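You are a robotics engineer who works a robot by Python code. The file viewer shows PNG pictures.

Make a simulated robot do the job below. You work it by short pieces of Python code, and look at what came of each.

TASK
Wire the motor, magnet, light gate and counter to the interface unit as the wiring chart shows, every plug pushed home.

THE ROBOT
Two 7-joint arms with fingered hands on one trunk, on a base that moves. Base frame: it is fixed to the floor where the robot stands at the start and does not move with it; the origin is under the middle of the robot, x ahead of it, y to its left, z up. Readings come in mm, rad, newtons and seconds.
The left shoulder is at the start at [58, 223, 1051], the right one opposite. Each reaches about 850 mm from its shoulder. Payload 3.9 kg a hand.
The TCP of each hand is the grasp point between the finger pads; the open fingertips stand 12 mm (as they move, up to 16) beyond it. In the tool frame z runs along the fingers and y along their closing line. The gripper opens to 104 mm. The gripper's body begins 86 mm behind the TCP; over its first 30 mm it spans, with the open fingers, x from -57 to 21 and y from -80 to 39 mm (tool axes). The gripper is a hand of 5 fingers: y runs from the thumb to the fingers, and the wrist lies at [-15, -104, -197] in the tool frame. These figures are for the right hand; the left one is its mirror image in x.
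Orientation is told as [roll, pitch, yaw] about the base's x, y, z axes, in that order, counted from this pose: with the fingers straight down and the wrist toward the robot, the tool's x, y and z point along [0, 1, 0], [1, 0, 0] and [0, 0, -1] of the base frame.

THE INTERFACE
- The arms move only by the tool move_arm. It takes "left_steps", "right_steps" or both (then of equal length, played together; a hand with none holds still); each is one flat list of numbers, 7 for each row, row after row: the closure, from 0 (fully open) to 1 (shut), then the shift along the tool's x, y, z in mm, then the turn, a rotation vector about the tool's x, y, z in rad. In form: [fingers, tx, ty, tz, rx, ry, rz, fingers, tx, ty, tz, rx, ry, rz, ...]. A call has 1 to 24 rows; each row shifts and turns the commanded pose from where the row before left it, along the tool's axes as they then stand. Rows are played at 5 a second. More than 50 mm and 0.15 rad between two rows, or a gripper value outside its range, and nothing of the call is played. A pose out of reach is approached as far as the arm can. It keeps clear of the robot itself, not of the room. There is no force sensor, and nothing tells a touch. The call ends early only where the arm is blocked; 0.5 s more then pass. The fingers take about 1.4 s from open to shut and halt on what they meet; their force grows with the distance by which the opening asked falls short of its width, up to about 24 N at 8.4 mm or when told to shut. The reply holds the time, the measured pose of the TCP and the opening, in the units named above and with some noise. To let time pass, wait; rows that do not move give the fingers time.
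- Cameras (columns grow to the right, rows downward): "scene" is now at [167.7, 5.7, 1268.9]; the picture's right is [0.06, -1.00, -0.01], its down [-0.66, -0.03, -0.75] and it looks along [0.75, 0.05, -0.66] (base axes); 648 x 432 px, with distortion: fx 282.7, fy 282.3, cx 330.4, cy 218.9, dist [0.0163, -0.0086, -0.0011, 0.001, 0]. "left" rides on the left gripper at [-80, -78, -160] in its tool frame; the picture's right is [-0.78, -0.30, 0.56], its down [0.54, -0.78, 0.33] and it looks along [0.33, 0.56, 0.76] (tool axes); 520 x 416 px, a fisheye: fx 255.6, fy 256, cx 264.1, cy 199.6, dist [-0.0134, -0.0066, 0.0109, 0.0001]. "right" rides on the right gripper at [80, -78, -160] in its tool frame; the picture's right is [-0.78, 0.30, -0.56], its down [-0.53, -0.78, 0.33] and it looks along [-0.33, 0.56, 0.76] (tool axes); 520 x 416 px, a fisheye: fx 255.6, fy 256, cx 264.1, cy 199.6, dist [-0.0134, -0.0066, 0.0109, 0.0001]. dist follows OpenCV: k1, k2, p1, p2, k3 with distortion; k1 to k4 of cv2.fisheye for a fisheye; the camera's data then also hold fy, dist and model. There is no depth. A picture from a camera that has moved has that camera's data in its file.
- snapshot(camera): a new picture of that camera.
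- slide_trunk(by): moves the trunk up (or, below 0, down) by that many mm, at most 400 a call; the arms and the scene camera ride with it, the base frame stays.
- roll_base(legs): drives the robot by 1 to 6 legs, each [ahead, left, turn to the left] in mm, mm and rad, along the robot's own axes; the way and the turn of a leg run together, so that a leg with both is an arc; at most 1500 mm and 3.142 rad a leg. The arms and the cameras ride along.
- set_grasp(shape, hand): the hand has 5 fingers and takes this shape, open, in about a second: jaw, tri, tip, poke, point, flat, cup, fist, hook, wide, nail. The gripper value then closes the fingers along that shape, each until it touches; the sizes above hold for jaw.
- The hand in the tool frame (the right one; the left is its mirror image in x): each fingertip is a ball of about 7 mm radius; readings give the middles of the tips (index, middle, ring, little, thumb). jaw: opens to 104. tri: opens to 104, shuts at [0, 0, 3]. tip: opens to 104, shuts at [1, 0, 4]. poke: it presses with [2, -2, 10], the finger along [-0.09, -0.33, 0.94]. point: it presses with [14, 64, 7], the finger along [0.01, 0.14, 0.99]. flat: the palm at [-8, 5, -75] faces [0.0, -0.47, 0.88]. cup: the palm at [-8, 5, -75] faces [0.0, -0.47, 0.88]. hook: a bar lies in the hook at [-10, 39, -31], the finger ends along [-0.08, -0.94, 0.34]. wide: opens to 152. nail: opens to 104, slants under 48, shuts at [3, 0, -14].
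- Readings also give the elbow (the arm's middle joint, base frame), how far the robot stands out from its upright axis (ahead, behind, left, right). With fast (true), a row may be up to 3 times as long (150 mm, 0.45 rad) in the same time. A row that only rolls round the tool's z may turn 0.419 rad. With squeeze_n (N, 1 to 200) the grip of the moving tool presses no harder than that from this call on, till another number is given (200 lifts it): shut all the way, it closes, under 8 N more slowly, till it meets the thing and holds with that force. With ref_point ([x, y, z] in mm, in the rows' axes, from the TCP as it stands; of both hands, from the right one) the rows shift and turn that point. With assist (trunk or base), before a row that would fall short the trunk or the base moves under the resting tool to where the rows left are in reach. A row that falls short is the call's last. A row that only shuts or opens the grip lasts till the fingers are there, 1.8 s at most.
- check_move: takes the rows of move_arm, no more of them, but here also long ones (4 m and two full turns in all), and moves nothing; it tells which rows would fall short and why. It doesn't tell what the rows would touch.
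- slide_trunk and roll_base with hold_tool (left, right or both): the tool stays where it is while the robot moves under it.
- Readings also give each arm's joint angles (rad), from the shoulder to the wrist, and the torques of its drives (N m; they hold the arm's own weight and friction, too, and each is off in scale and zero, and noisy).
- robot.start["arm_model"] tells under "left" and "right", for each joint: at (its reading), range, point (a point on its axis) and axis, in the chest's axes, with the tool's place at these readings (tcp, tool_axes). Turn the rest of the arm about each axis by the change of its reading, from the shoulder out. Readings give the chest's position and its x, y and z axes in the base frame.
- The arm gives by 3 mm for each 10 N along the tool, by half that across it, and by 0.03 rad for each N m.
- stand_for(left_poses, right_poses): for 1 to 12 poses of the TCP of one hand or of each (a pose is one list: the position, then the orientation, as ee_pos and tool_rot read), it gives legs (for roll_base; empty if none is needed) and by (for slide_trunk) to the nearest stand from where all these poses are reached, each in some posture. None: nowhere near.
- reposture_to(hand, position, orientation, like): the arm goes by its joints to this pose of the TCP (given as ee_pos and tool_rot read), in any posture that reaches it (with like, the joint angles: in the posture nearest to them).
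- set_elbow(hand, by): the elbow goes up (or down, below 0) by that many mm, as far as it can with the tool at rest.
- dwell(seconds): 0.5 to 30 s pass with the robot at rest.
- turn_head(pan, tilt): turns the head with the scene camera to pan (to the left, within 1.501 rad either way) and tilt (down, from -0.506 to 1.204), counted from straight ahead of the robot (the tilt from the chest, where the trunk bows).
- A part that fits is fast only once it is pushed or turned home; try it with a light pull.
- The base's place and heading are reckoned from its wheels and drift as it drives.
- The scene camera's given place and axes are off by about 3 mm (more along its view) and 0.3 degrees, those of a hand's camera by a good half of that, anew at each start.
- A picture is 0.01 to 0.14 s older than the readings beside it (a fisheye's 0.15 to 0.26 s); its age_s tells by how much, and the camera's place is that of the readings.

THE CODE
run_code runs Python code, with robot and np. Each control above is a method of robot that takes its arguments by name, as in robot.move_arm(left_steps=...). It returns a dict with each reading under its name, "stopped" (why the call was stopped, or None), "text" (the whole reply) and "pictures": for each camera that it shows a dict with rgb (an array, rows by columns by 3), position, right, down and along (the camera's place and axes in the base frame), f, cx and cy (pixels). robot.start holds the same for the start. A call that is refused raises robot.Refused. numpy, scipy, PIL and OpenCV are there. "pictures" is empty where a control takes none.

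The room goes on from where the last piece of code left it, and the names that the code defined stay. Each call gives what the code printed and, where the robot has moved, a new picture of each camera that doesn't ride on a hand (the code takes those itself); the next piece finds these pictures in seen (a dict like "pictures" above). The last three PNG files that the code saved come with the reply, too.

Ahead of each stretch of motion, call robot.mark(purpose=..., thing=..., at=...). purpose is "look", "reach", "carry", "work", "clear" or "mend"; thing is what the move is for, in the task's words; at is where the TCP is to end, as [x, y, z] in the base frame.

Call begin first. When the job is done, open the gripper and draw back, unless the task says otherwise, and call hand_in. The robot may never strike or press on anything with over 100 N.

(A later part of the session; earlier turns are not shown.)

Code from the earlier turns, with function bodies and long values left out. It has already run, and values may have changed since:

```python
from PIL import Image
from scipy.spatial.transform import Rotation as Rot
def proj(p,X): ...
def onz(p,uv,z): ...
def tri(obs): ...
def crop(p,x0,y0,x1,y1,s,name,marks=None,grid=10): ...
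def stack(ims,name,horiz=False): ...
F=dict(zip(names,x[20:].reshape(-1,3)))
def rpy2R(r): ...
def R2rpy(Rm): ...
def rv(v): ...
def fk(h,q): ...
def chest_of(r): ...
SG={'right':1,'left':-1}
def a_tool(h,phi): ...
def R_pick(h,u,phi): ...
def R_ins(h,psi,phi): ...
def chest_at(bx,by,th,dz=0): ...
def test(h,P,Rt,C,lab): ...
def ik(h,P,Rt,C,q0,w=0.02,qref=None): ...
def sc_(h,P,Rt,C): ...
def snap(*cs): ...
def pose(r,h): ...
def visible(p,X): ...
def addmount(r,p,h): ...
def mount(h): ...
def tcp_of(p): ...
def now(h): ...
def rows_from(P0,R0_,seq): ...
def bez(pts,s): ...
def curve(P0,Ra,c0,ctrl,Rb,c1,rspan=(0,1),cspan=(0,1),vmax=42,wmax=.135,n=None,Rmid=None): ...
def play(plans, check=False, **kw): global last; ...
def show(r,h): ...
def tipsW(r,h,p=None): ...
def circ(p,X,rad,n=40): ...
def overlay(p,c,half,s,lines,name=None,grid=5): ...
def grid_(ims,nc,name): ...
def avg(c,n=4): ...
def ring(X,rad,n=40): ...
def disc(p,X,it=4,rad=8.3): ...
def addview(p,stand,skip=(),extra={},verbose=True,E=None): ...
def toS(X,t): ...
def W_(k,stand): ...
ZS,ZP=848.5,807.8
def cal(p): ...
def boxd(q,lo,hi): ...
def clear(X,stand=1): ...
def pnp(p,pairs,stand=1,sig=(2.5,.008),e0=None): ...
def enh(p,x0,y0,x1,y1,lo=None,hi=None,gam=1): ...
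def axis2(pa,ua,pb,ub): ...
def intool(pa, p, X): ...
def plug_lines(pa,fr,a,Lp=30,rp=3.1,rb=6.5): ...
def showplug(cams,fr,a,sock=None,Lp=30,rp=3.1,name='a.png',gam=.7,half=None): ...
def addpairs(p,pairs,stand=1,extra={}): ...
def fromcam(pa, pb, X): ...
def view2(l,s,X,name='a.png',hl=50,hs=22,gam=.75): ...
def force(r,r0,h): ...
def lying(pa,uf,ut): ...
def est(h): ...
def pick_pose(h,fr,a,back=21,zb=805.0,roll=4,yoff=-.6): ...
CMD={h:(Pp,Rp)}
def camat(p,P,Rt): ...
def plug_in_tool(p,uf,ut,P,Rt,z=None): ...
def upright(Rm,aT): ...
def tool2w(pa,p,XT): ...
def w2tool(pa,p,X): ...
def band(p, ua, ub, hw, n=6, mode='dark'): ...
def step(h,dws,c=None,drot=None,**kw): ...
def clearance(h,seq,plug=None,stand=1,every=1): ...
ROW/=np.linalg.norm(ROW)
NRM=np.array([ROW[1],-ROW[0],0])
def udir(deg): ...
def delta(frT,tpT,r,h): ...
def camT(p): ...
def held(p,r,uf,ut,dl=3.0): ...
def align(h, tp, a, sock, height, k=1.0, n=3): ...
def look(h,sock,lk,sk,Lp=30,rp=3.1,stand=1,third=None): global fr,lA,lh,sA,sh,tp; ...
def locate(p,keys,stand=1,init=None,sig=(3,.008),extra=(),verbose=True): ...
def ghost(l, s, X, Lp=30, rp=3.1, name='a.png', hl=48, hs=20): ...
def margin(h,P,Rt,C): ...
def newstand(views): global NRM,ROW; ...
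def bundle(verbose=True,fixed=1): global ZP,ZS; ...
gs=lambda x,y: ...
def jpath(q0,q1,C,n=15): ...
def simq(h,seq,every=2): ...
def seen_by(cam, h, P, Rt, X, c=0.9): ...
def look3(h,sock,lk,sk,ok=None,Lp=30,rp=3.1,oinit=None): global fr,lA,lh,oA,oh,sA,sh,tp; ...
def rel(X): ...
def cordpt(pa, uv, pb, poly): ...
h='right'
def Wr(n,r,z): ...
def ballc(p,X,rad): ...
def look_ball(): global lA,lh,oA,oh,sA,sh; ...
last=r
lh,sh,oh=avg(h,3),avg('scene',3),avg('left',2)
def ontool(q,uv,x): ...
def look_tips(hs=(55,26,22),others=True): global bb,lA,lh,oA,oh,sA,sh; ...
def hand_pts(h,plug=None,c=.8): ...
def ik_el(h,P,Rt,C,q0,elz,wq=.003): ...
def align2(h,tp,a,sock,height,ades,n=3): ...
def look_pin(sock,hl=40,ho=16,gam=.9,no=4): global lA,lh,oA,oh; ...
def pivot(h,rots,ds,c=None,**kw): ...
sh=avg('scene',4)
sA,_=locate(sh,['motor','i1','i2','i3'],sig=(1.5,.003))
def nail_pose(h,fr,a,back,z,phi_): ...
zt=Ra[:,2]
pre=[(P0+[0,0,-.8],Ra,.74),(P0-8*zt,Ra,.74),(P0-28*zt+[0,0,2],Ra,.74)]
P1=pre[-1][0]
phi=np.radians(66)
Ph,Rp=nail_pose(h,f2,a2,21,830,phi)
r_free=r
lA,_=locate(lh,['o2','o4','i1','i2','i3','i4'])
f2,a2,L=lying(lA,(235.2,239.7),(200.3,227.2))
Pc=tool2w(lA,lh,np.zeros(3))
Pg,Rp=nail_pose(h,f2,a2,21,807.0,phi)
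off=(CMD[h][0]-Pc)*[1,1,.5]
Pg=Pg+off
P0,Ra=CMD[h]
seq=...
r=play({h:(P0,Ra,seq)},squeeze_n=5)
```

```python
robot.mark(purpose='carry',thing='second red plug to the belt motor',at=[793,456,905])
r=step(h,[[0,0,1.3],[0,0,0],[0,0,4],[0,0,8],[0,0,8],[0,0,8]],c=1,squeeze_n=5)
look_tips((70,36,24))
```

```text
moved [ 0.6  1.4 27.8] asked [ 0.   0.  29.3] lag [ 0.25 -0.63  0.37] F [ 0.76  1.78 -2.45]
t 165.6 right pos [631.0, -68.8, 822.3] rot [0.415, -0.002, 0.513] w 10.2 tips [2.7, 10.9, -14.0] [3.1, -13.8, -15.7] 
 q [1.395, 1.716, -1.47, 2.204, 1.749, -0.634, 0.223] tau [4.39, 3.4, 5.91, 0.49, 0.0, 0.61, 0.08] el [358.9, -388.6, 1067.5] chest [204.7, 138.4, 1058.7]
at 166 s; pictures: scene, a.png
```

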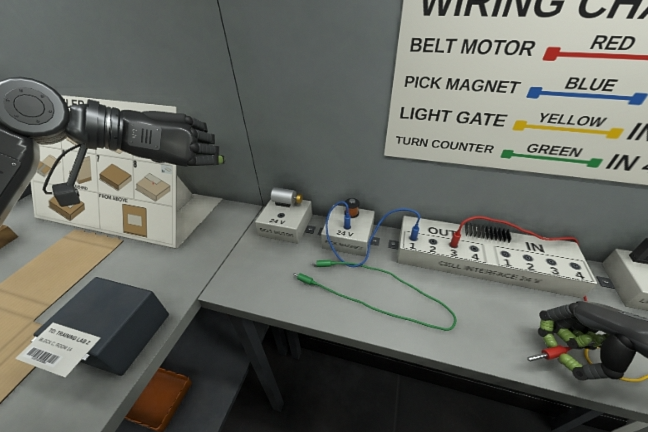

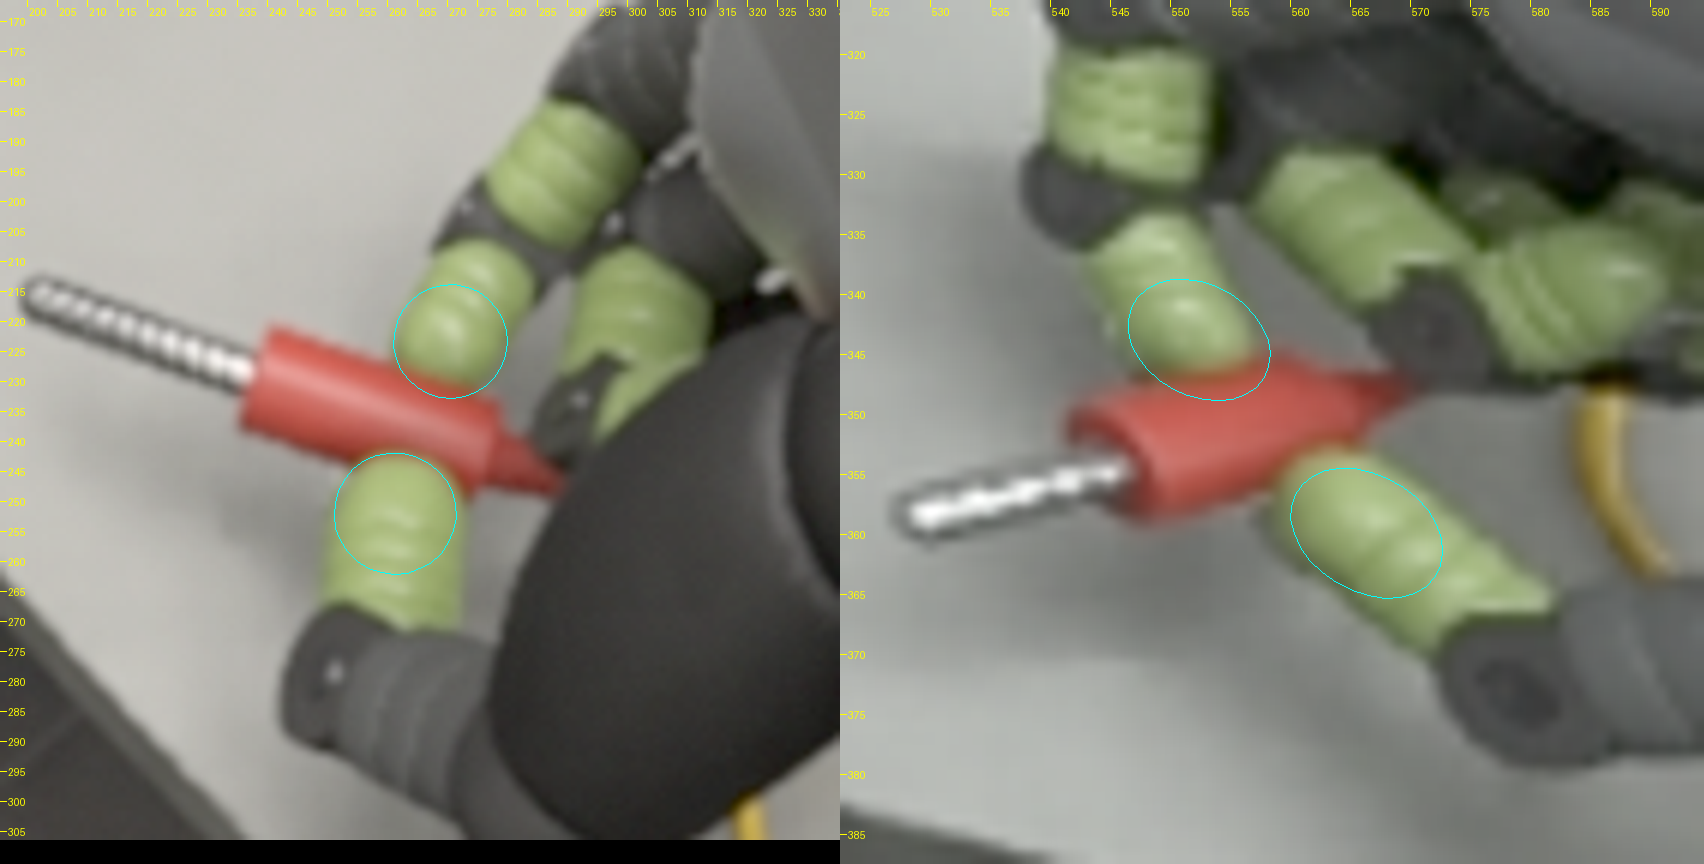

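```python
sA,_=locate(sh,['motor','o2','o4','i1','i2','i3','i4'],sig=(1.5,.003));lA,_=locate(lh,['o2','o4','i1','i2','i3','i4'])
tp,e1=tri([(lA,(199.8,214.3)),(sA,(526.8,358.8))]);fr,e2=tri([(lA,(237.5,228.8)),(sA,(544.6,354.2))]);print(e1,e2,np.linalg.norm(tp-fr))
frT,tpT=w2tool(lA,lh,fr),w2tool(lA,lh,tp);aT=(tpT-frT)/np.linalg.norm(tpT-frT);tpT=frT+30*aT;print(frT,tpT,aT,np.degrees(np.arccos(aT[2])),delta(frT,tpT,last,h))
Ri=R_ins(h,np.radians(10),np.radians(72));Pi=F['motor']+[3,0,14]-Ri@(np.array([3,-1.5,-13.5])+50*a_tool(h,np.radians(76)));print(Pi)
P0,Ra=CMD[h]
seq=curve(P0,Ra,1,[np.array(x,float) for x in [(660,-70,980),(770,20,1120),(785,330,1060),(790,440,960)]]+[Pi],Ri,1,rspan=(0.08,.8),wmax=.12,vmax=36)
print(len(seq));clearance(h,seq,tpT,every=3);simq(h,seq,4)
def hand_gap(h,seq,every=2):
    o='left' if h=='right' else 'right';Po,Ro=pose(last,o);A=[(Po+Ro@np.array(x,float),rad) for n,x,rad in hand_pts(o,None,.7)]
    return [round(min(np.linalg.norm(P+Rt@np.array(x,float)-X)-rad-r2 for n,x,rad in hand_pts(h,None,c) for X,r2 in A)) for P,Rt,c in seq[::-1][::every][::-1]]
print(hand_gap(h,seq))
print(play({h:(P0,Ra,seq)},check=True))
```

```text
scene d [-0.02  0.   -0.34 -0.07 -0.07 -0.25] {'motor': [-0.0, 0.0], 'o2': [-0.1, -0.1], 'o4': [0.1, 0.1], 'i1': [0.0, 0.0], 'i2': [0.1, 0.1], 'i3': [-0.1, -0.1], 'i4': [-0.0, -0.0]}
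right d [ 0.87 -0.76  0.78  0.17  1.53 -0.88] {'o2': [0.0, -0.0], 'o4': [0.0, 0.1], 'i1': [-0.0, -0.0], 'i2': [0.0, 0.0], 'i3': [-0.0, -0.0], 'i4': [0.0, -0.0]}
[array([-0.,  0.]), array([-0., -0.])] [array([ 0.1, -0.2]), array([0. , 0.2])] 29.859259874034837
[20.99 -1.28 -2.94] [48.47 -1.89  9.08] [ 0.92 -0.02  0.4 ] 66.36172977593691 (array([2.79, 4.51]), array([21.43, 21.25]))
[798.31 457.08 909.62]
23
0 [634. -68. 837.] 1.0 [(41.3, 'ipT', 'table'), (42.9, 'tipI', 'table'), (43.5, 'tipT', 'table')]
3 [665. -46. 931.] 1.0 [(118.4, 'pipR', 'iface'), (119.5, 'pipL', 'iface'), (120.6, 'pipM', 'iface')]
6 [703.  12. 997.] 1.0 [(119.8, 'pipL', 'wall'), (125.8, 'pipR', 'wall'), (129.5, 'mcpL', 'wall')]
9 [ 737.  100. 1033.] 1.0 [(94.4, 'pipL', 'wall'), (100.4, 'pipR', 'wall'), (108.6, 'pipM', 'wall')]
12 [ 762.  202. 1037.] 1.0 [(81.2, 'pipL', 'wall'), (85.7, 'pipR', 'wall'), (92.0, 'dipL', 'wall')]
15 [ 779.  303. 1017.] 1.0 [(77.6, 'pin', 'plugmagnet'), (79.0, 'pipL', 'wall'), (80.8, 'pipR', 'wall')]
18 [789. 387. 979.] 1.0 [(46.2, 'pin', 'motortop'), (67.1, 'ipT', 'wall'), (71.2, 'tipT', 'wall')]
21 [797. 453. 919.] 1.0 [(8.4, 'pin', 'motortop'), (18.9, 'ipT', 'motortop'), (22.5, 'tipT', 'motortop')]
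22 [798. 457. 910.] 1.0 [(6.8, 'pin', 'motortop'), (10.5, 'ipT', 'motortop'), (14.5, 'tipT', 'motortop')]
0 [ 1.42  1.71 -1.44  2.2   1.78 -0.69  0.23] 0.0 [ 358. -390. 1063.]
4 [ 1.64  1.52 -1.19  2.17  1.69 -1.    0.31] 0.0 [ 416. -374. 1057.]
8 [ 1.8   1.12 -1.17  2.11  1.37 -1.13  0.29] 0.0 [ 523. -306. 1070.]
12 [ 1.83  0.72 -1.3   1.98  0.97 -1.1   0.2 ] 0.0 [ 597. -198. 1084.]
16 [ 1.78  0.39 -1.47  1.76  0.57 -0.95  0.06] 0.0 [ 625.  -90. 1070.]
20 [ 1.66  0.11 -1.6   1.43  0.25 -0.76 -0.01] 0.0 [ 618.    2. 1028.]
22 [ 1.6   0.04 -1.61  1.33  0.18 -0.72  0.01] 0.0 [ 610.   21. 1009.]
[557, 529, 489, 440, 381, 315, 246, 178, 117, 80, 49, 49]
every row is in reach
right fingertips at the last pose, as now bent (base frame): [[782.0, 466.0, 910.0], [751.0, 445.0, 933.0], [749.0, 443.0, 951.0], [748.0, 441.0, 963.0], [784.0, 441.0, 911.0]]
at 166 s; pictures: scene
```

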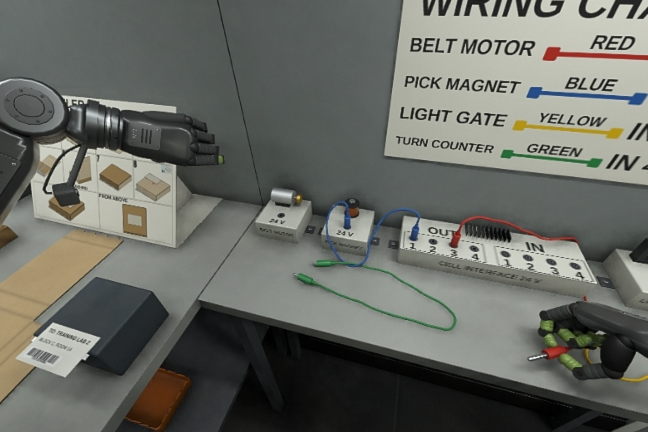

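```python
Pi=Pi+[-5,0,2]
seq=curve(P0,Ra,1,[np.array(x,float) for x in [(660,-70,980),(770,20,1120),(785,330,1060),(785,440,960)]]+[Pi],Ri,1,rspan=(0.08,.8),wmax=.12,vmax=36)
robot.mark(purpose='carry',thing='second red plug to the belt motor',at=[float(x) for x in Pi])
k=14
r=play({h:(P0,Ra,seq[:k])});CMD[h]=seq[k-1][:2];show(r,h)
snap(h);lh=avg(h,2);oh=avg('left',2)
stack([Image.fromarray(p['rgb']).resize((936,749),Image.BICUBIC) for p in (lh,oh)],'a.png',True)
```

```text
t 169.7 right pos [766.7, 235.7, 1033.5] rot [-0.738, -0.235, 1.376] w 0.0 tips [4.8, 2.7, -13.4] [2.2, -7.1, -16.1] 
 q [1.803, 0.63, -1.285, 1.951, 0.867, -1.117, 0.148] tau [14.94, 0.31, 6.78, -1.29, -0.6, 0.53, 0.09] el [611.3, -165.1, 1073.5] chest [207.2, 140.4, 1056.7]
at 170 s; pictures: scene, a.png
```

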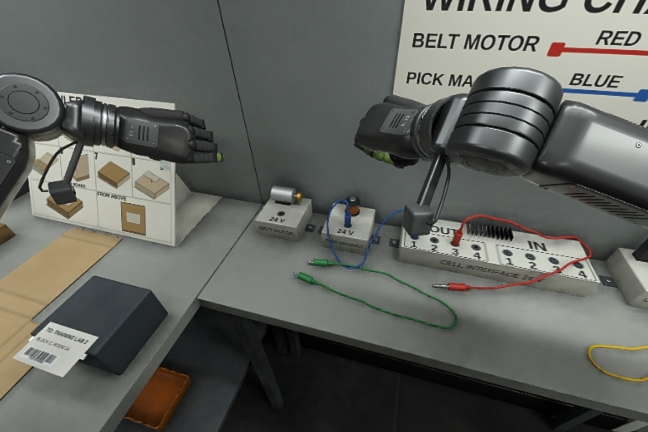

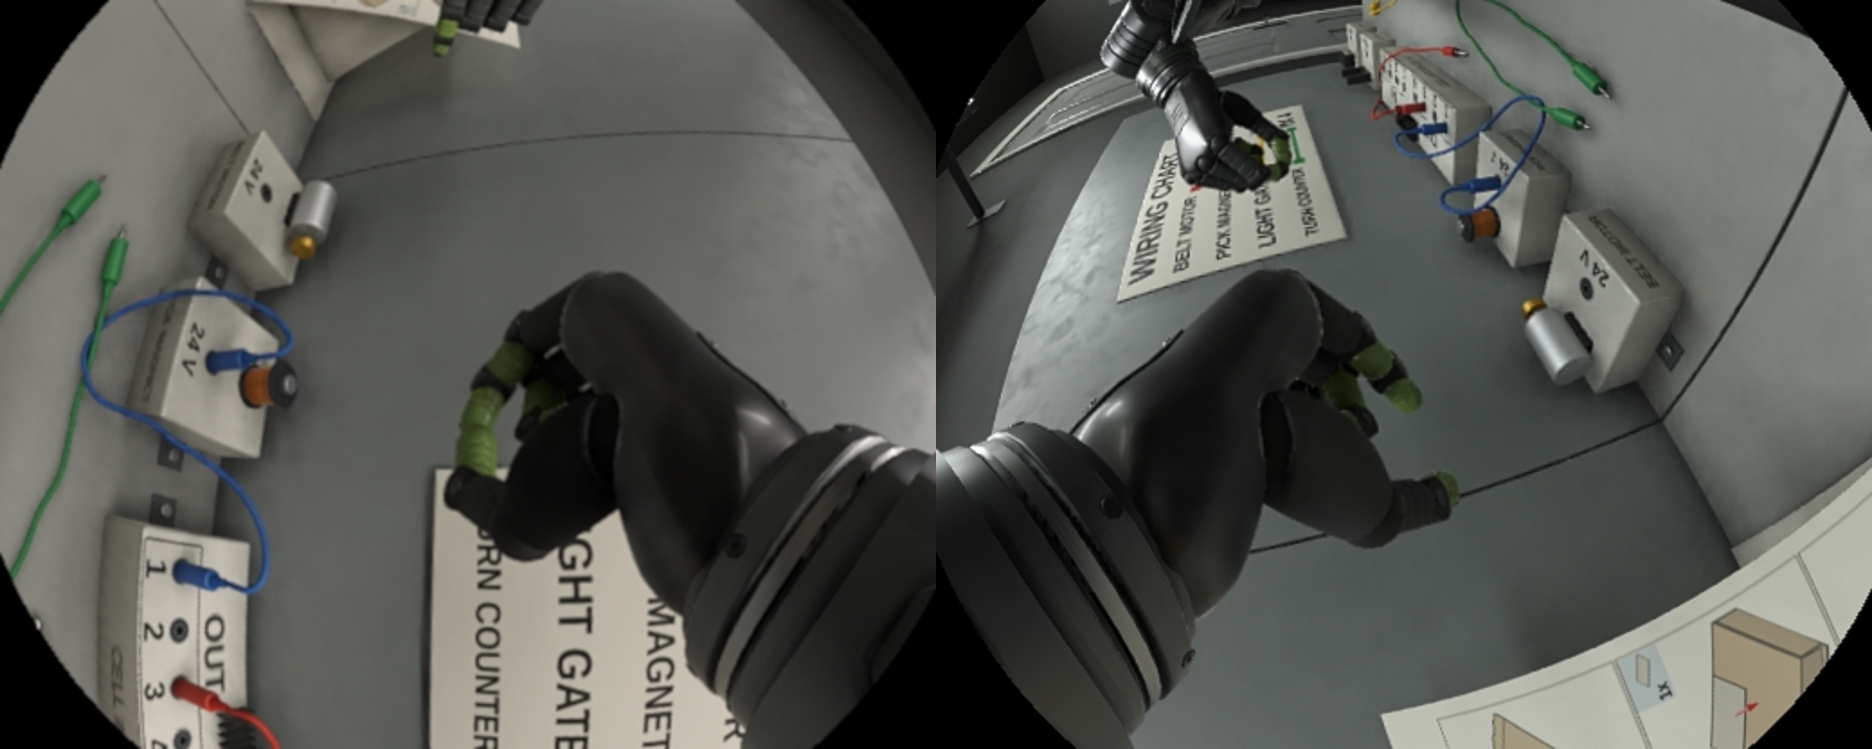

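```python
Pq=np.array([631.7,-69.3,816.6]);Rq=rpy2R([0.413,-0.003,0.473])
for nm,b,duv in [('index',[2.1,20.3,-14.],(-1.3,5.6)),('thumb',[1.7,-22.3,-15.5],(-8.2,-.3))]:
    b=np.array(b);u0=proj(sA,Pq+Rq@b)[0];J=np.array([proj(sA,Pq+Rq@(b+e))[0]-u0 for e in np.eye(3)]).T;print(nm,J)
    for dx in (-3,0,3,4.5): print(dx,np.linalg.solve(J[:,1:],np.array(duv)-J[:,0]*dx))
sh=avg('scene',4);sA,_=locate(sh,['motor','o2','o4','i1','i2','i3','i4'],sig=(1.5,.003))
a_=crop(enh(sh,425,268,490,305,gam=.8),425,268,490,305,16,None,grid=5)
b_=crop(enh(sh,360,135,410,175,gam=.6),360,135,410,175,15,None,grid=5)
stack([a_,b_],'a.png',True)
oh=avg('left',5)
crop(enh(oh,125,45,205,115,gam=.55),125,45,205,115,12,'b.png',grid=5)
```

```text
index [[-0.42 -0.46 -0.53]
 [-0.03 -0.62  0.31]]
-3 [-4.43  8.7 ]
0 [-5.36  7.16]
3 [-6.28  5.61]
4.5 [-6.75  4.84]
thumb [[-0.43 -0.54 -0.6 ]
 [-0.01 -0.72  0.3 ]]
-3 [ 5.12 11.2 ]
0 [4.45 9.66]
3 [3.78 8.13]
4.5 [3.44 7.36]
scene d [ 0.1   0.01 -0.25  0.06 -0.26 -0.03] {'motor': [-0.0, -0.0], 'o2': [-0.0, 0.0], 'o4': [0.0, 0.0], 'i1': [-0.0, 0.0], 'i2': [0.0, -0.0], 'i3': [-0.0, -0.1]}
at 170 s; pictures: a.png, b.png
```

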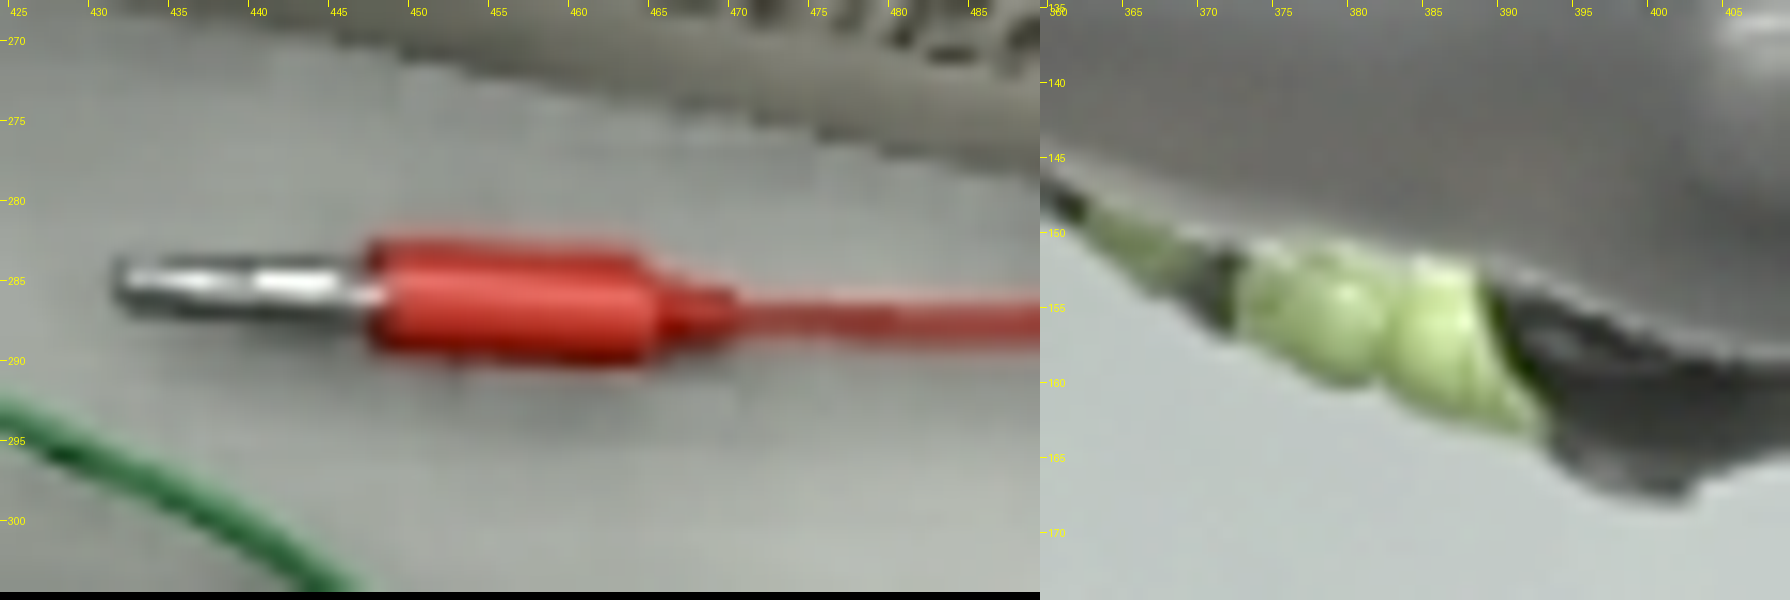

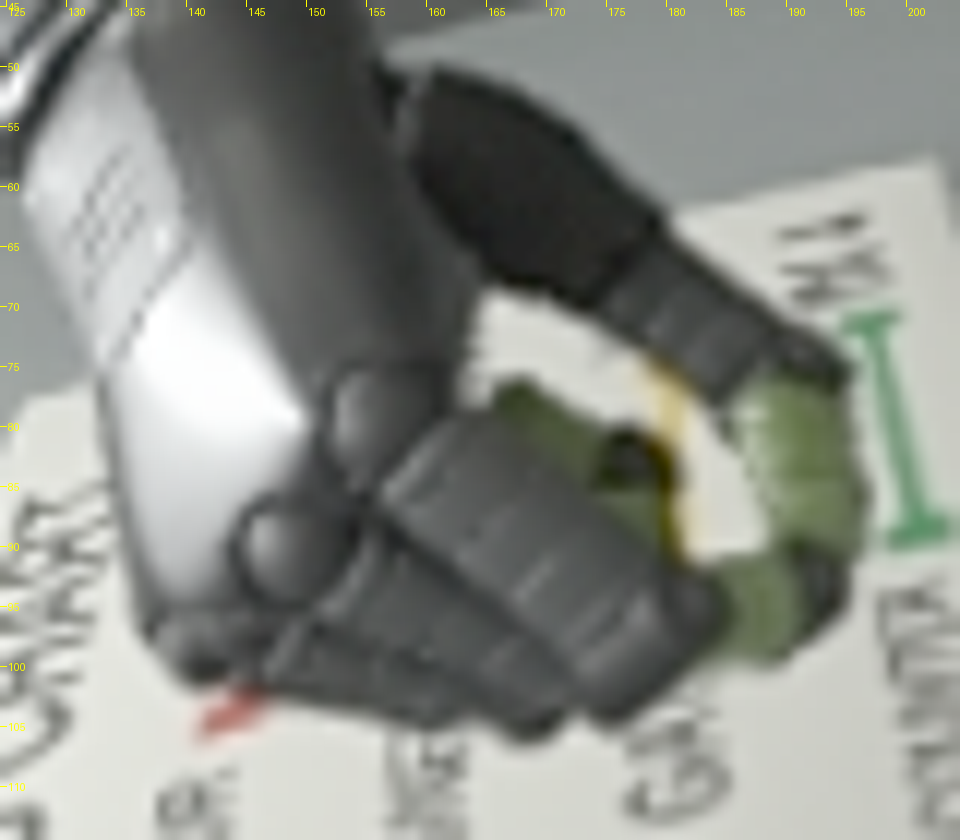

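```python
f2,a2,L=lying(sA,(447.7,286.0),(431.3,285.3));print(f2,a2,L,rel(f2),rel(f2-21*a2))
phi=np.radians(85)
Pg,Rp=nail_pose(h,f2,a2,21,807.5,phi)
clearance(h,[(Pg,Rp,.74)])
for n,x,rad in [('pip',[4,49,-40],9.5),('dip',[2.5,35,-19],8),('pipM',[-11,38,-30],9),('pipR',[-28,34,-36],9),('pipL',[-45,28,-45],9)]:
    print(n,rel(Pg+Rp@np.array(x,float)).round(1),rad)
Image.fromarray(sh['rgb']).crop((290,180,620,370)).resize((1320,760),Image.BICUBIC).save('a.png')
```

```text
[722.74  80.97 806.56] [-0.26  0.97  0.  ] 30.39463668291544 [-76.29  44.   806.56] [-71.98  23.44 806.56]
0 [729.  60. 793.] 0.74 [(-22.0, 'pipI', 'iface'), (-13.6, 'pipM', 'iface'), (-13.2, 'pipR', 'iface')]
pip [-23.6  32.8 832.8] 9.5
dip [-37.3  30.2 811.8] 8
pipM [-31.4  16.8 821.6] 9
pipR [-31.8  -1.2 826.1] 9
pipL [-34.  -19.7 833.5] 9
at 170 s; pictures: a.png
```

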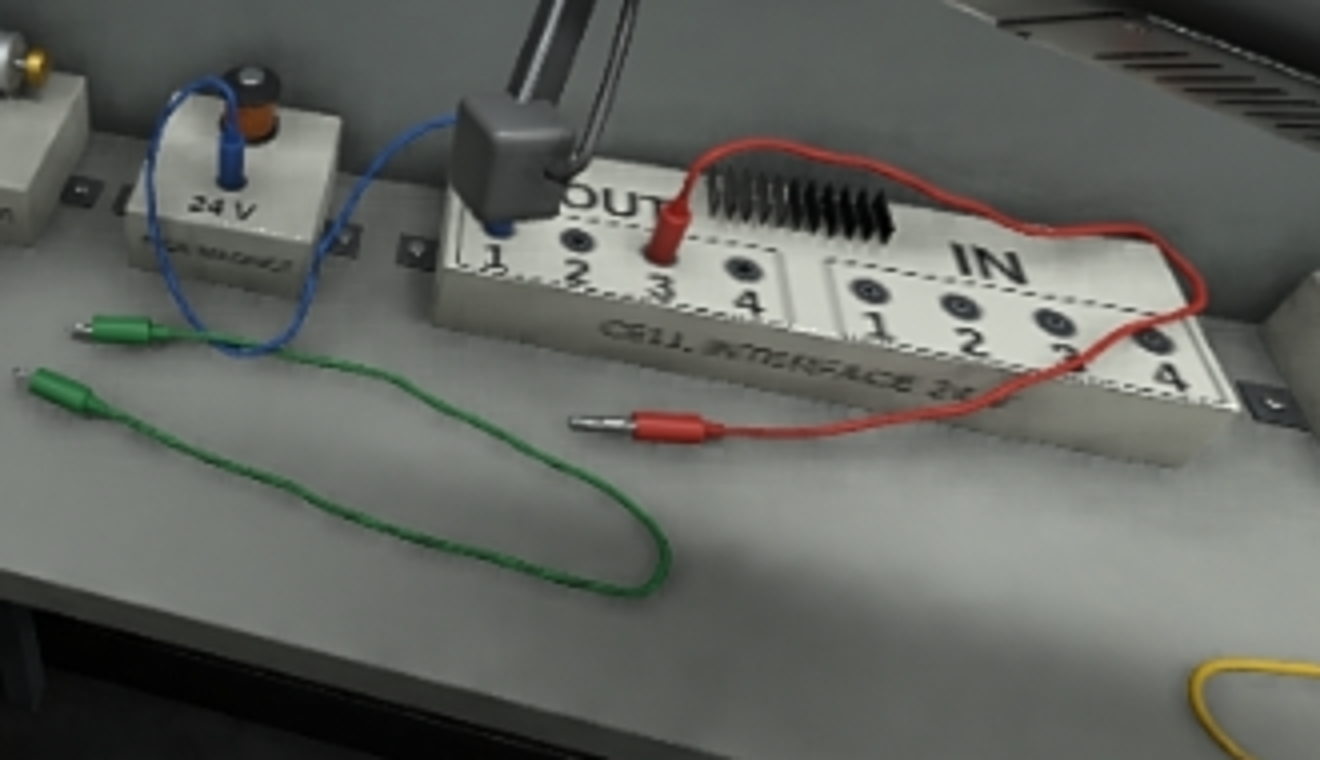

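```python
def s4(x,y): return (290+x/4-.375,180+y/4-.375)
for x,y in [(400,380),(500,432),(600,485),(645,518),(667,555),(660,580),(635,594),(550,574),(430,543)]:
    print('green',rel(onz(sA,s4(x,y),802.6)).round(0))
oA,_=locate(oh,['motor'],sig=(1.5,.003))
for x,y in [(725,432),(800,432),(870,423),(965,406),(1040,372),(1130,328)]:
    print('red',rel(onz(sA,s4(x,y),805)).round(0),rel(onz(sA,s4(x,y),825)).round(0),rel(onz(sA,s4(x,y),852)).round(0))
crop(enh(oh,225,5,320,70,gam=.8),225,5,320,70,14,'a.png',grid=5)
```

```text
green [-74. 153. 803.]
green [-93. 103. 803.]
green [-111.   58.  803.]
green [-123.   39.  803.]
green [-139.   31.  803.]
green [-152.   34.  803.]
green [-161.   45.  803.]
green [-161.   79.  803.]
green [-160.  130.  803.]
left d [ 0.36  0.9  -0.02 -1.03  0.46  0.47] {'motor': [0.0, 0.0]}
red [-68.   2. 805.] [-84.   9. 825.] [-106.   19.  852.]
red [-59. -32. 805.] [-75. -23. 825.] [-98. -11. 852.]
red [-45. -64. 805.] [-62. -54. 825.] [-86. -40. 852.]
red [ -23. -109.  805.] [-41. -97. 825.] [-66. -80. 852.]
red [   8. -148.  805.] [ -11. -135.  825.] [ -38. -116.  852.]
red [  50. -200.  805.] [  29. -183.  825.] [  -0. -162.  852.]
at 170 s; pictures: a.png
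```

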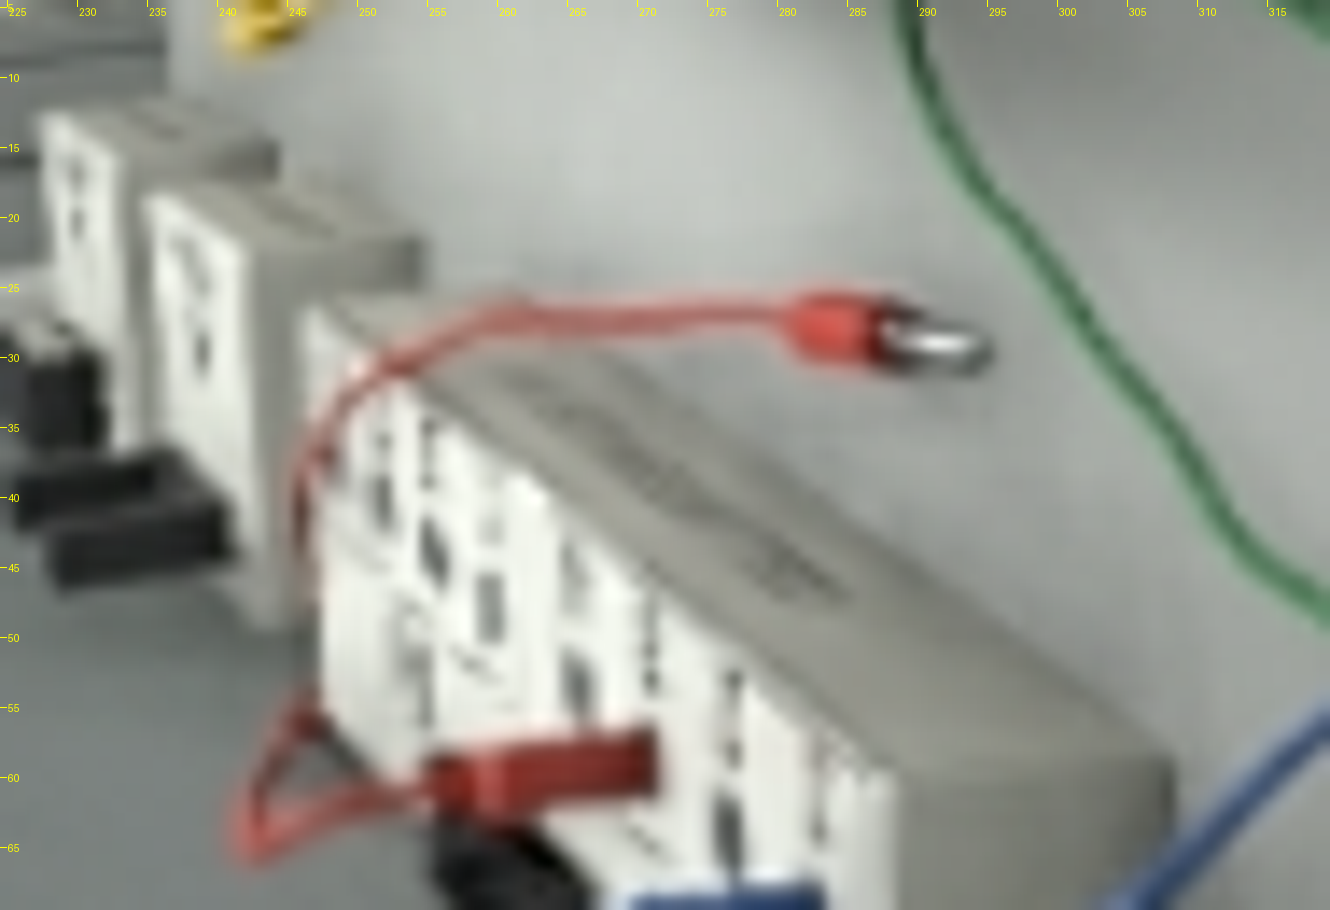

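```python
tipO=np.array([.6,57.5,2.5])
def yawdir(deg): return np.cos(np.radians(deg))*ROW-np.sin(np.radians(deg))*NRM
u=yawdir(13);Rk=rv(np.radians(-3)*u)@R_pick(h,u,phi)
if Rk[2,1]>0: Rk=rv(np.radians(3)*u)@R_pick(h,u,phi)
print(Rk[:,1])
P0,Ra=CMD[h]
Pk=Wr(-53,17,850)-Rk@tipO
seq=curve(P0,Ra,1,[P0+[-50,-90,-10],Pk+[-10,0,70],Pk],Rk,0,rspan=(0,.85),cspan=(.1,.8),wmax=.14)[:-1]
for w in [Wr(-53,17,848),Wr(-53,17,828),Wr(-53,17,815),Wr(-54,17,809.5),Wr(-60,16,809),Wr(-70,12,809),Wr(-81,7,809),Wr(-89,3,809),Wr(-92,2,809)]:
    seq.append((w-Rk@tipO,Rk,0))
nk=len(seq)
Ph,Rp=nail_pose(h,Wr(-108,29,806.6),yawdir(20),21,832,phi)
P1=seq[-1][0]
seq+=curve(P1,Rk,0,[P1+[4,0,22],Ph+[-15,-5,5],Ph],Rp,.74,rspan=(.1,.9),cspan=(.12,.9),n=7)
for i,(P,Rt,c) in enumerate(seq):
    if i>nk-12: print(i,rel(P).round(0),round(c,2),'idx',rel(P+Rt@tipO).round(0),'pip',rel(P+Rt@np.array([3,55,-38.])).round(0),'th',rel(P+Rt@np.array([0,-59,2.])).round(0))
clearance(h,seq[:nk-8],every=3);simq(h,seq,5);print(len(seq))
print(play({h:(P0,Ra,seq)},check=True))
```

```text
[ 0.96  0.28 -0.05]
10 [-110.   11.  890.] 0.0 idx [-54.  25. 885.] pip [-55.  24. 926.] th [-167.   -3.  891.]
11 [-110.    4.  866.] 0.0 idx [-54.  18. 861.] pip [-54.  17. 902.] th [-167.   -9.  868.]
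12 [-109.    3.  853.] 0 idx [-53.  17. 848.] pip [-53.  16. 889.] th [-166.  -10.  855.]
13 [-109.    3.  833.] 0 idx [-53.  17. 828.] pip [-53.  16. 869.] th [-166.  -10.  835.]
14 [-109.    3.  820.] 0 idx [-53.  17. 815.] pip [-53.  16. 856.] th [-166.  -10.  822.]
15 [-110.    3.  815.] 0 idx [-54.  17. 810.] pip [-54.  16. 850.] th [-167.  -10.  816.]
16 [-116.    2.  814.] 0 idx [-60.  16. 809.] pip [-60.  15. 850.] th [-173.  -11.  816.]
17 [-126.   -2.  814.] 0 idx [-70.  12. 809.] pip [-70.  11. 850.] th [-183.  -15.  816.]
18 [-137.   -7.  814.] 0 idx [-81.   7. 809.] pip [-81.   6. 850.] th [-194.  -20.  816.]
19 [-145.  -11.  814.] 0 idx [-89.   3. 809.] pip [-89.   2. 850.] th [-202.  -24.  816.]
20 [-148.  -12.  814.] 0 idx [-92.   2. 809.] pip [-92.   1. 850.] th [-205.  -25.  816.]
21 [-146.  -11.  819.] 0.0 idx [-91.   2. 814.] pip [-91.   1. 854.] th [-204.  -25.  820.]
22 [-139.   -8.  826.] 0.16 idx [-84.   7. 821.] pip [-84.   6. 861.] th [-196.  -23.  826.]
23 [-129.   -4.  826.] 0.34 idx [-74.  13. 822.] pip [-75.  12. 863.] th [-186.  -20.  826.]
24 [-119.    1.  824.] 0.5 idx [-65.  19. 820.] pip [-66.  17. 861.] th [-176.  -17.  823.]
25 [-110.    5.  821.] 0.66 idx [-56.  24. 818.] pip [-58.  23. 858.] th [-166.  -15.  819.]
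26 [-103.    7.  818.] 0.74 idx [-49.  28. 816.] pip [-51.  26. 856.] th [-159.  -13.  816.]
27 [-100.    8.  817.] 0.74 idx [-46.  29. 815.] pip [-48.  27. 855.] th [-156.  -12.  815.]
0 [ 761.  226. 1032.] 1.0 [(83.9, 'pipL', 'wall'), (87.8, 'pipR', 'wall'), (94.0, 'dipL', 'wall')]
3 [ 729.  159. 1007.] 0.75 [(103.4, 'pipL', 'wall'), (107.0, 'pipR', 'wall'), (113.2, 'pipM', 'wall')]
6 [706.  99. 962.] 0.4 [(101.1, 'dipI', 'plugo1'), (104.0, 'tipI', 'plugo1'), (113.8, 'pipM', 'plugo3')]
9 [693.  55. 908.] 0.05 [(60.1, 'dipI', 'plugo3'), (63.2, 'pipI', 'plugo3'), (67.4, 'pipM', 'plugo3')]
12 [693.  39. 853.] 0 [(28.3, 'dipI', 'iface'), (35.1, 'pipI', 'iface'), (36.3, 'pipM', 'iface')]
0 [ 1.8   0.65 -1.27  1.98  0.87 -1.15  0.2 ] 0.0 [ 610. -173. 1073.]
5 [ 1.73  0.89 -1.2   2.2   1.01 -1.42  0.71] 0.0 [ 576. -243. 1056.]
10 [ 1.55  1.1  -1.2   2.22  1.13 -1.43  1.1 ] 0.0 [ 532. -297. 1026.]
15 [ 1.38  1.13 -1.29  2.22  0.94 -1.27  1.13] 0.0 [ 518. -307. 1002.]
20 [ 1.36  1.23 -1.29  2.36  0.92 -1.27  1.19] 0.0 [ 493. -328. 1009.]
25 [ 1.38  1.17 -1.29  2.24  0.95 -1.18  1.03] 0.0 [ 509. -315. 1005.]
27 [ 1.38  1.15 -1.29  2.2   0.95 -1.15  1.  ] 0.0 [ 513. -311. 1003.]
28
every row is in reach
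right fingertips at the last pose, as now bent (base frame): [[702.0, 48.0, 832.0], [703.0, 30.0, 873.0], [707.0, 13.0, 878.0], [711.0, 3.0, 883.0], [693.0, 42.0, 832.0]]
at 170 s; pictures: scene
```

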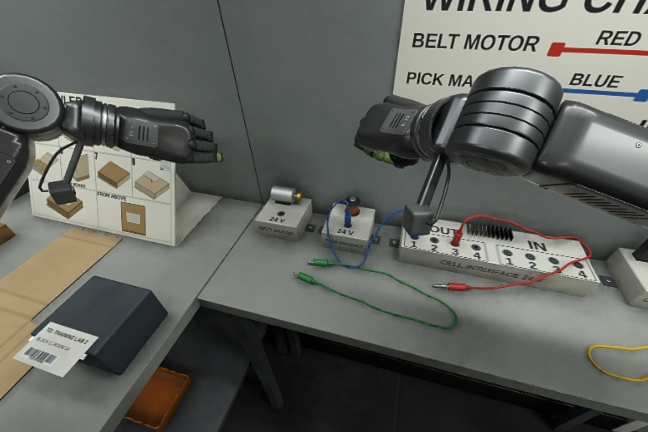

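```python
robot.mark(purpose='mend',thing='dropped red plug, too close to the interface unit',at=[float(x) for x in seq[nk-1][0]])
r=play({h:(P0,Ra,seq[:nk])});show(r,h)
robot.mark(purpose='reach',thing='second red plug',at=[float(x) for x in Ph])
r=play({h:(seq[nk-1][0],seq[nk-1][1],seq[nk:])});CMD[h]=seq[-1][:2];show(r,h);r_free=r
look_tips((80,36,24))
Image.fromarray(lh['rgb']).resize((1040,832),Image.BICUBIC).save('c.png')
```

```text
t 174.4 right pos [655.3, 20.9, 814.5] rot [0.085, 0.052, 0.283] w 103.3 tips [-0.3, 57.9, 2.3] [0.4, -60.4, 1.7] 
 q [1.306, 1.225, -1.243, 2.36, 0.911, -1.283, 1.175] tau [9.63, 2.54, 5.31, 0.62, -0.45, 0.15, 0.06] el [492.1, -325.6, 1005.7] chest [205.2, 139.5, 1060.4]
t 176.3 right pos [701.6, 44.4, 817.4] rot [0.08, -0.001, 0.405] w 31.5 tips [0.9, 21.2, -14.6] [2.2, -24.0, -15.3] 
 q [1.36, 1.147, -1.272, 2.201, 0.941, -1.169, 0.995] tau [10.44, 2.66, 6.22, 0.24, -0.59, 0.32, 0.1] el [511.2, -309.2, 1003.0] chest [205.6, 139.4, 1056.6]
at 176 s; pictures: scene, a.png, c.png
```

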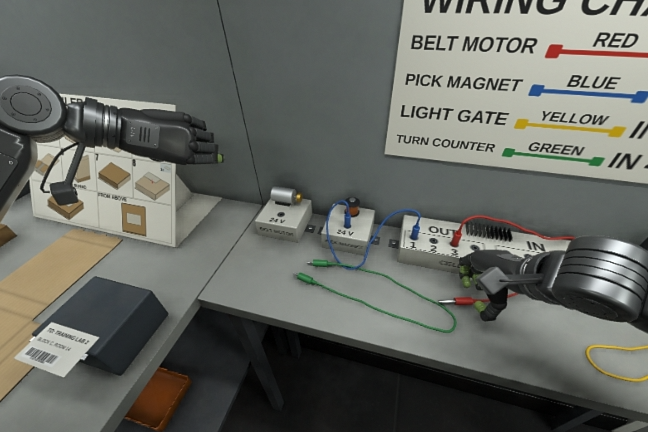

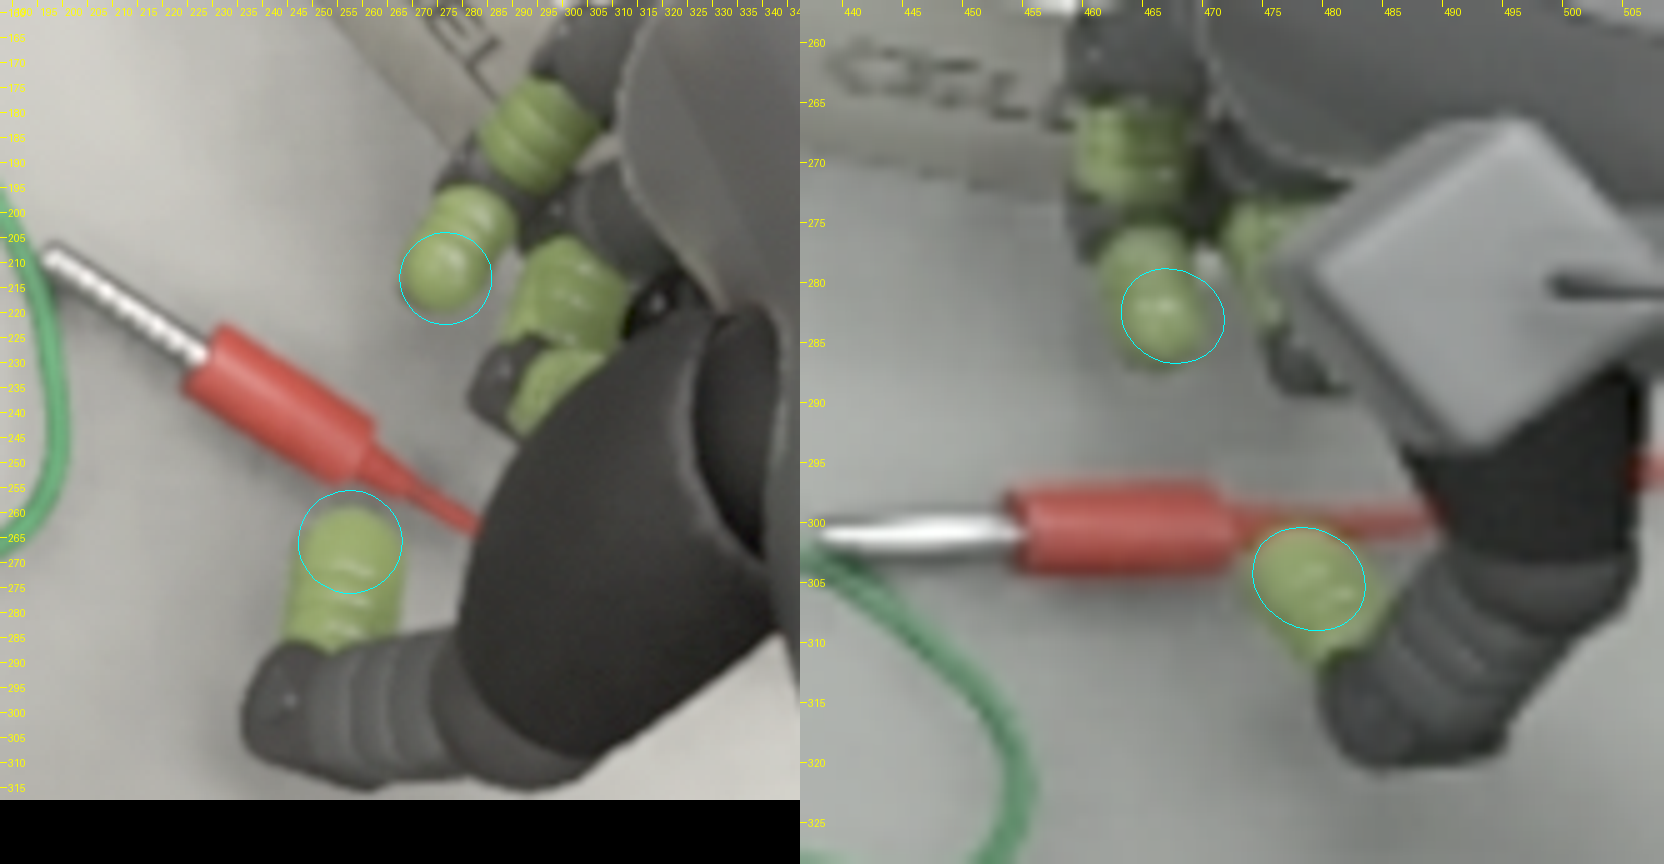

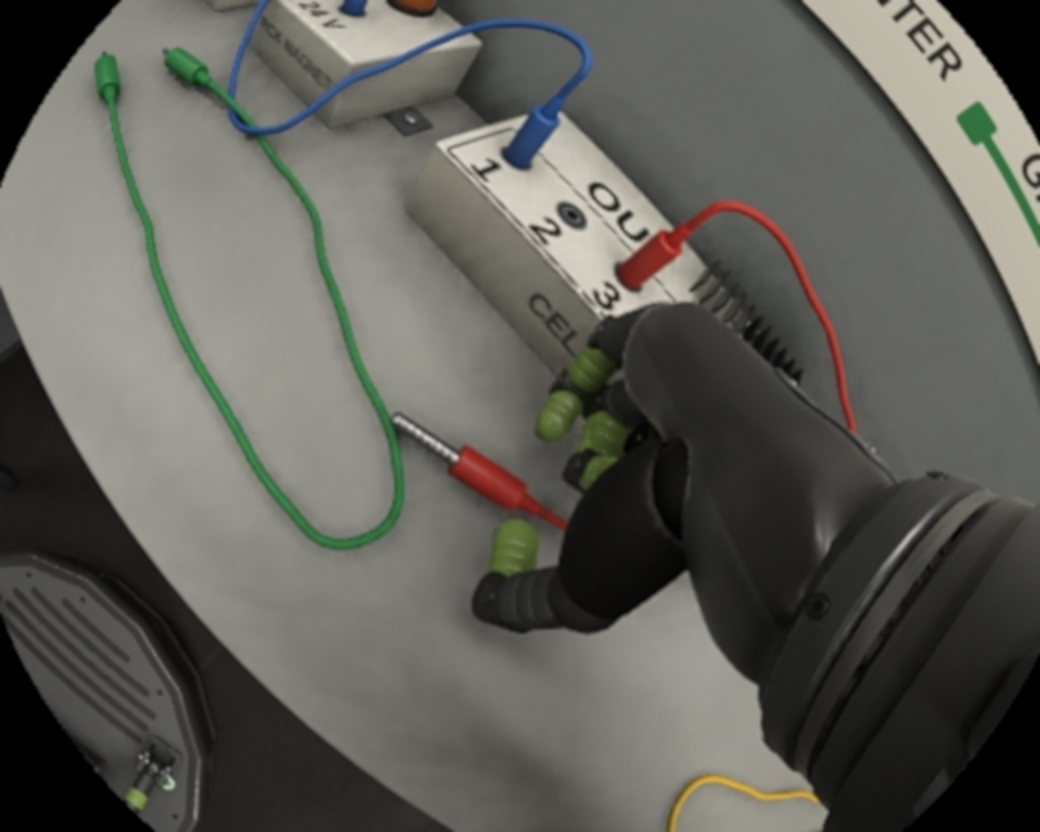

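```python
lA,_=locate(lh,['o2']);sA,_=locate(sh,['motor','o2'],sig=(1.5,.003))
f2,a2,L=lying(lA,(226.5,229.2),(195.6,207.8));print(rel(f2),a2,L)
f2s,a2s,L=lying(sA,(454.2,300.7),(437.3,301.1));print(rel(f2s),a2s,L)
Pc=tool2w(lA,lh,np.zeros(3));print('tcp by camera',Pc,'cmd',CMD[h][0],'read',pose(last,h)[0])
Pg,Rp=nail_pose(h,f2,a2,21,807.3,phi)
Pg=Pg+(CMD[h][0]-Pc)*[1,1,0]+Rp[:,1]*1.0
clearance(h,[(Pg,Rp,.74)]);print(rel(Pg+Rp@np.array([4,49,-40.])))
P0,Ra=CMD[h]
seq=[(Pg+[0,0,17],Ra@rv(.7*Rot.from_matrix(Ra.T@Rp).as_rotvec()),.74),(Pg+[0,0,9],Rp,.74),(Pg+[0,0,3],Rp,.74),(Pg,Rp,.74),(Pg,Rp,1),(Pg,Rp,1),(Pg,Rp,1)]
```

```text
right d [-0.6  -0.41 -0.1   0.72 -0.94 -0.41] {'o2': [-0.0, -0.0]}
scene d [-0.03 -0.03 -0.09  0.   -0.12 -0.37] {'motor': [-0.0, 0.0], 'o2': [0.0, -0.0]}
[-106.61   32.21  806.56] [-0.31  0.95  0.  ] 29.07369301797621
[-105.06   32.39  806.56] [-0.34  0.94  0.  ] 30.66447784312849
tcp by camera [701.99  44.54 817.09] cmd [701.    43.83 817.13] read [701.6  44.4 817.4]
0 [700.  46. 792.] 0.74 [(-3.4, 'ipT', 'table'), (-1.9, 'tipI', 'table'), (-1.2, 'tipT', 'table')]
[-53.44  23.29 832.63]
at 176 s; pictures: none, as the robot has not moved
```

```python
robot.mark(purpose='reach',thing='second red plug',at=[float(x) for x in Pg])
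r=play({h:(P0,Ra,seq)},squeeze_n=6);CMD[h]=seq[-1][:2];show(r,h);print(force(r,r_free,h)[0],pose(r,h)[0]-CMD[h][0])
look_tips((70,30,24))
```

```text
t 178.8 right pos [701.1, 45.1, 792.0] rot [0.082, 0.003, 0.312] w 10.1 tips [4.8, 12.4, -14.3] [3.0, -13.8, -16.2] 
 q [1.302, 1.114, -1.293, 2.206, 0.82, -1.201, 1.133] tau [10.13, 3.05, 5.53, 1.02, -0.42, 0.28, 0.04] el [516.7, -306.0, 987.3] chest [205.7, 139.5, 1056.6]
[-1.42 -0.34  0.3 ] [ 0.82 -0.86 -0.43]
at 179 s; pictures: scene, a.png
```

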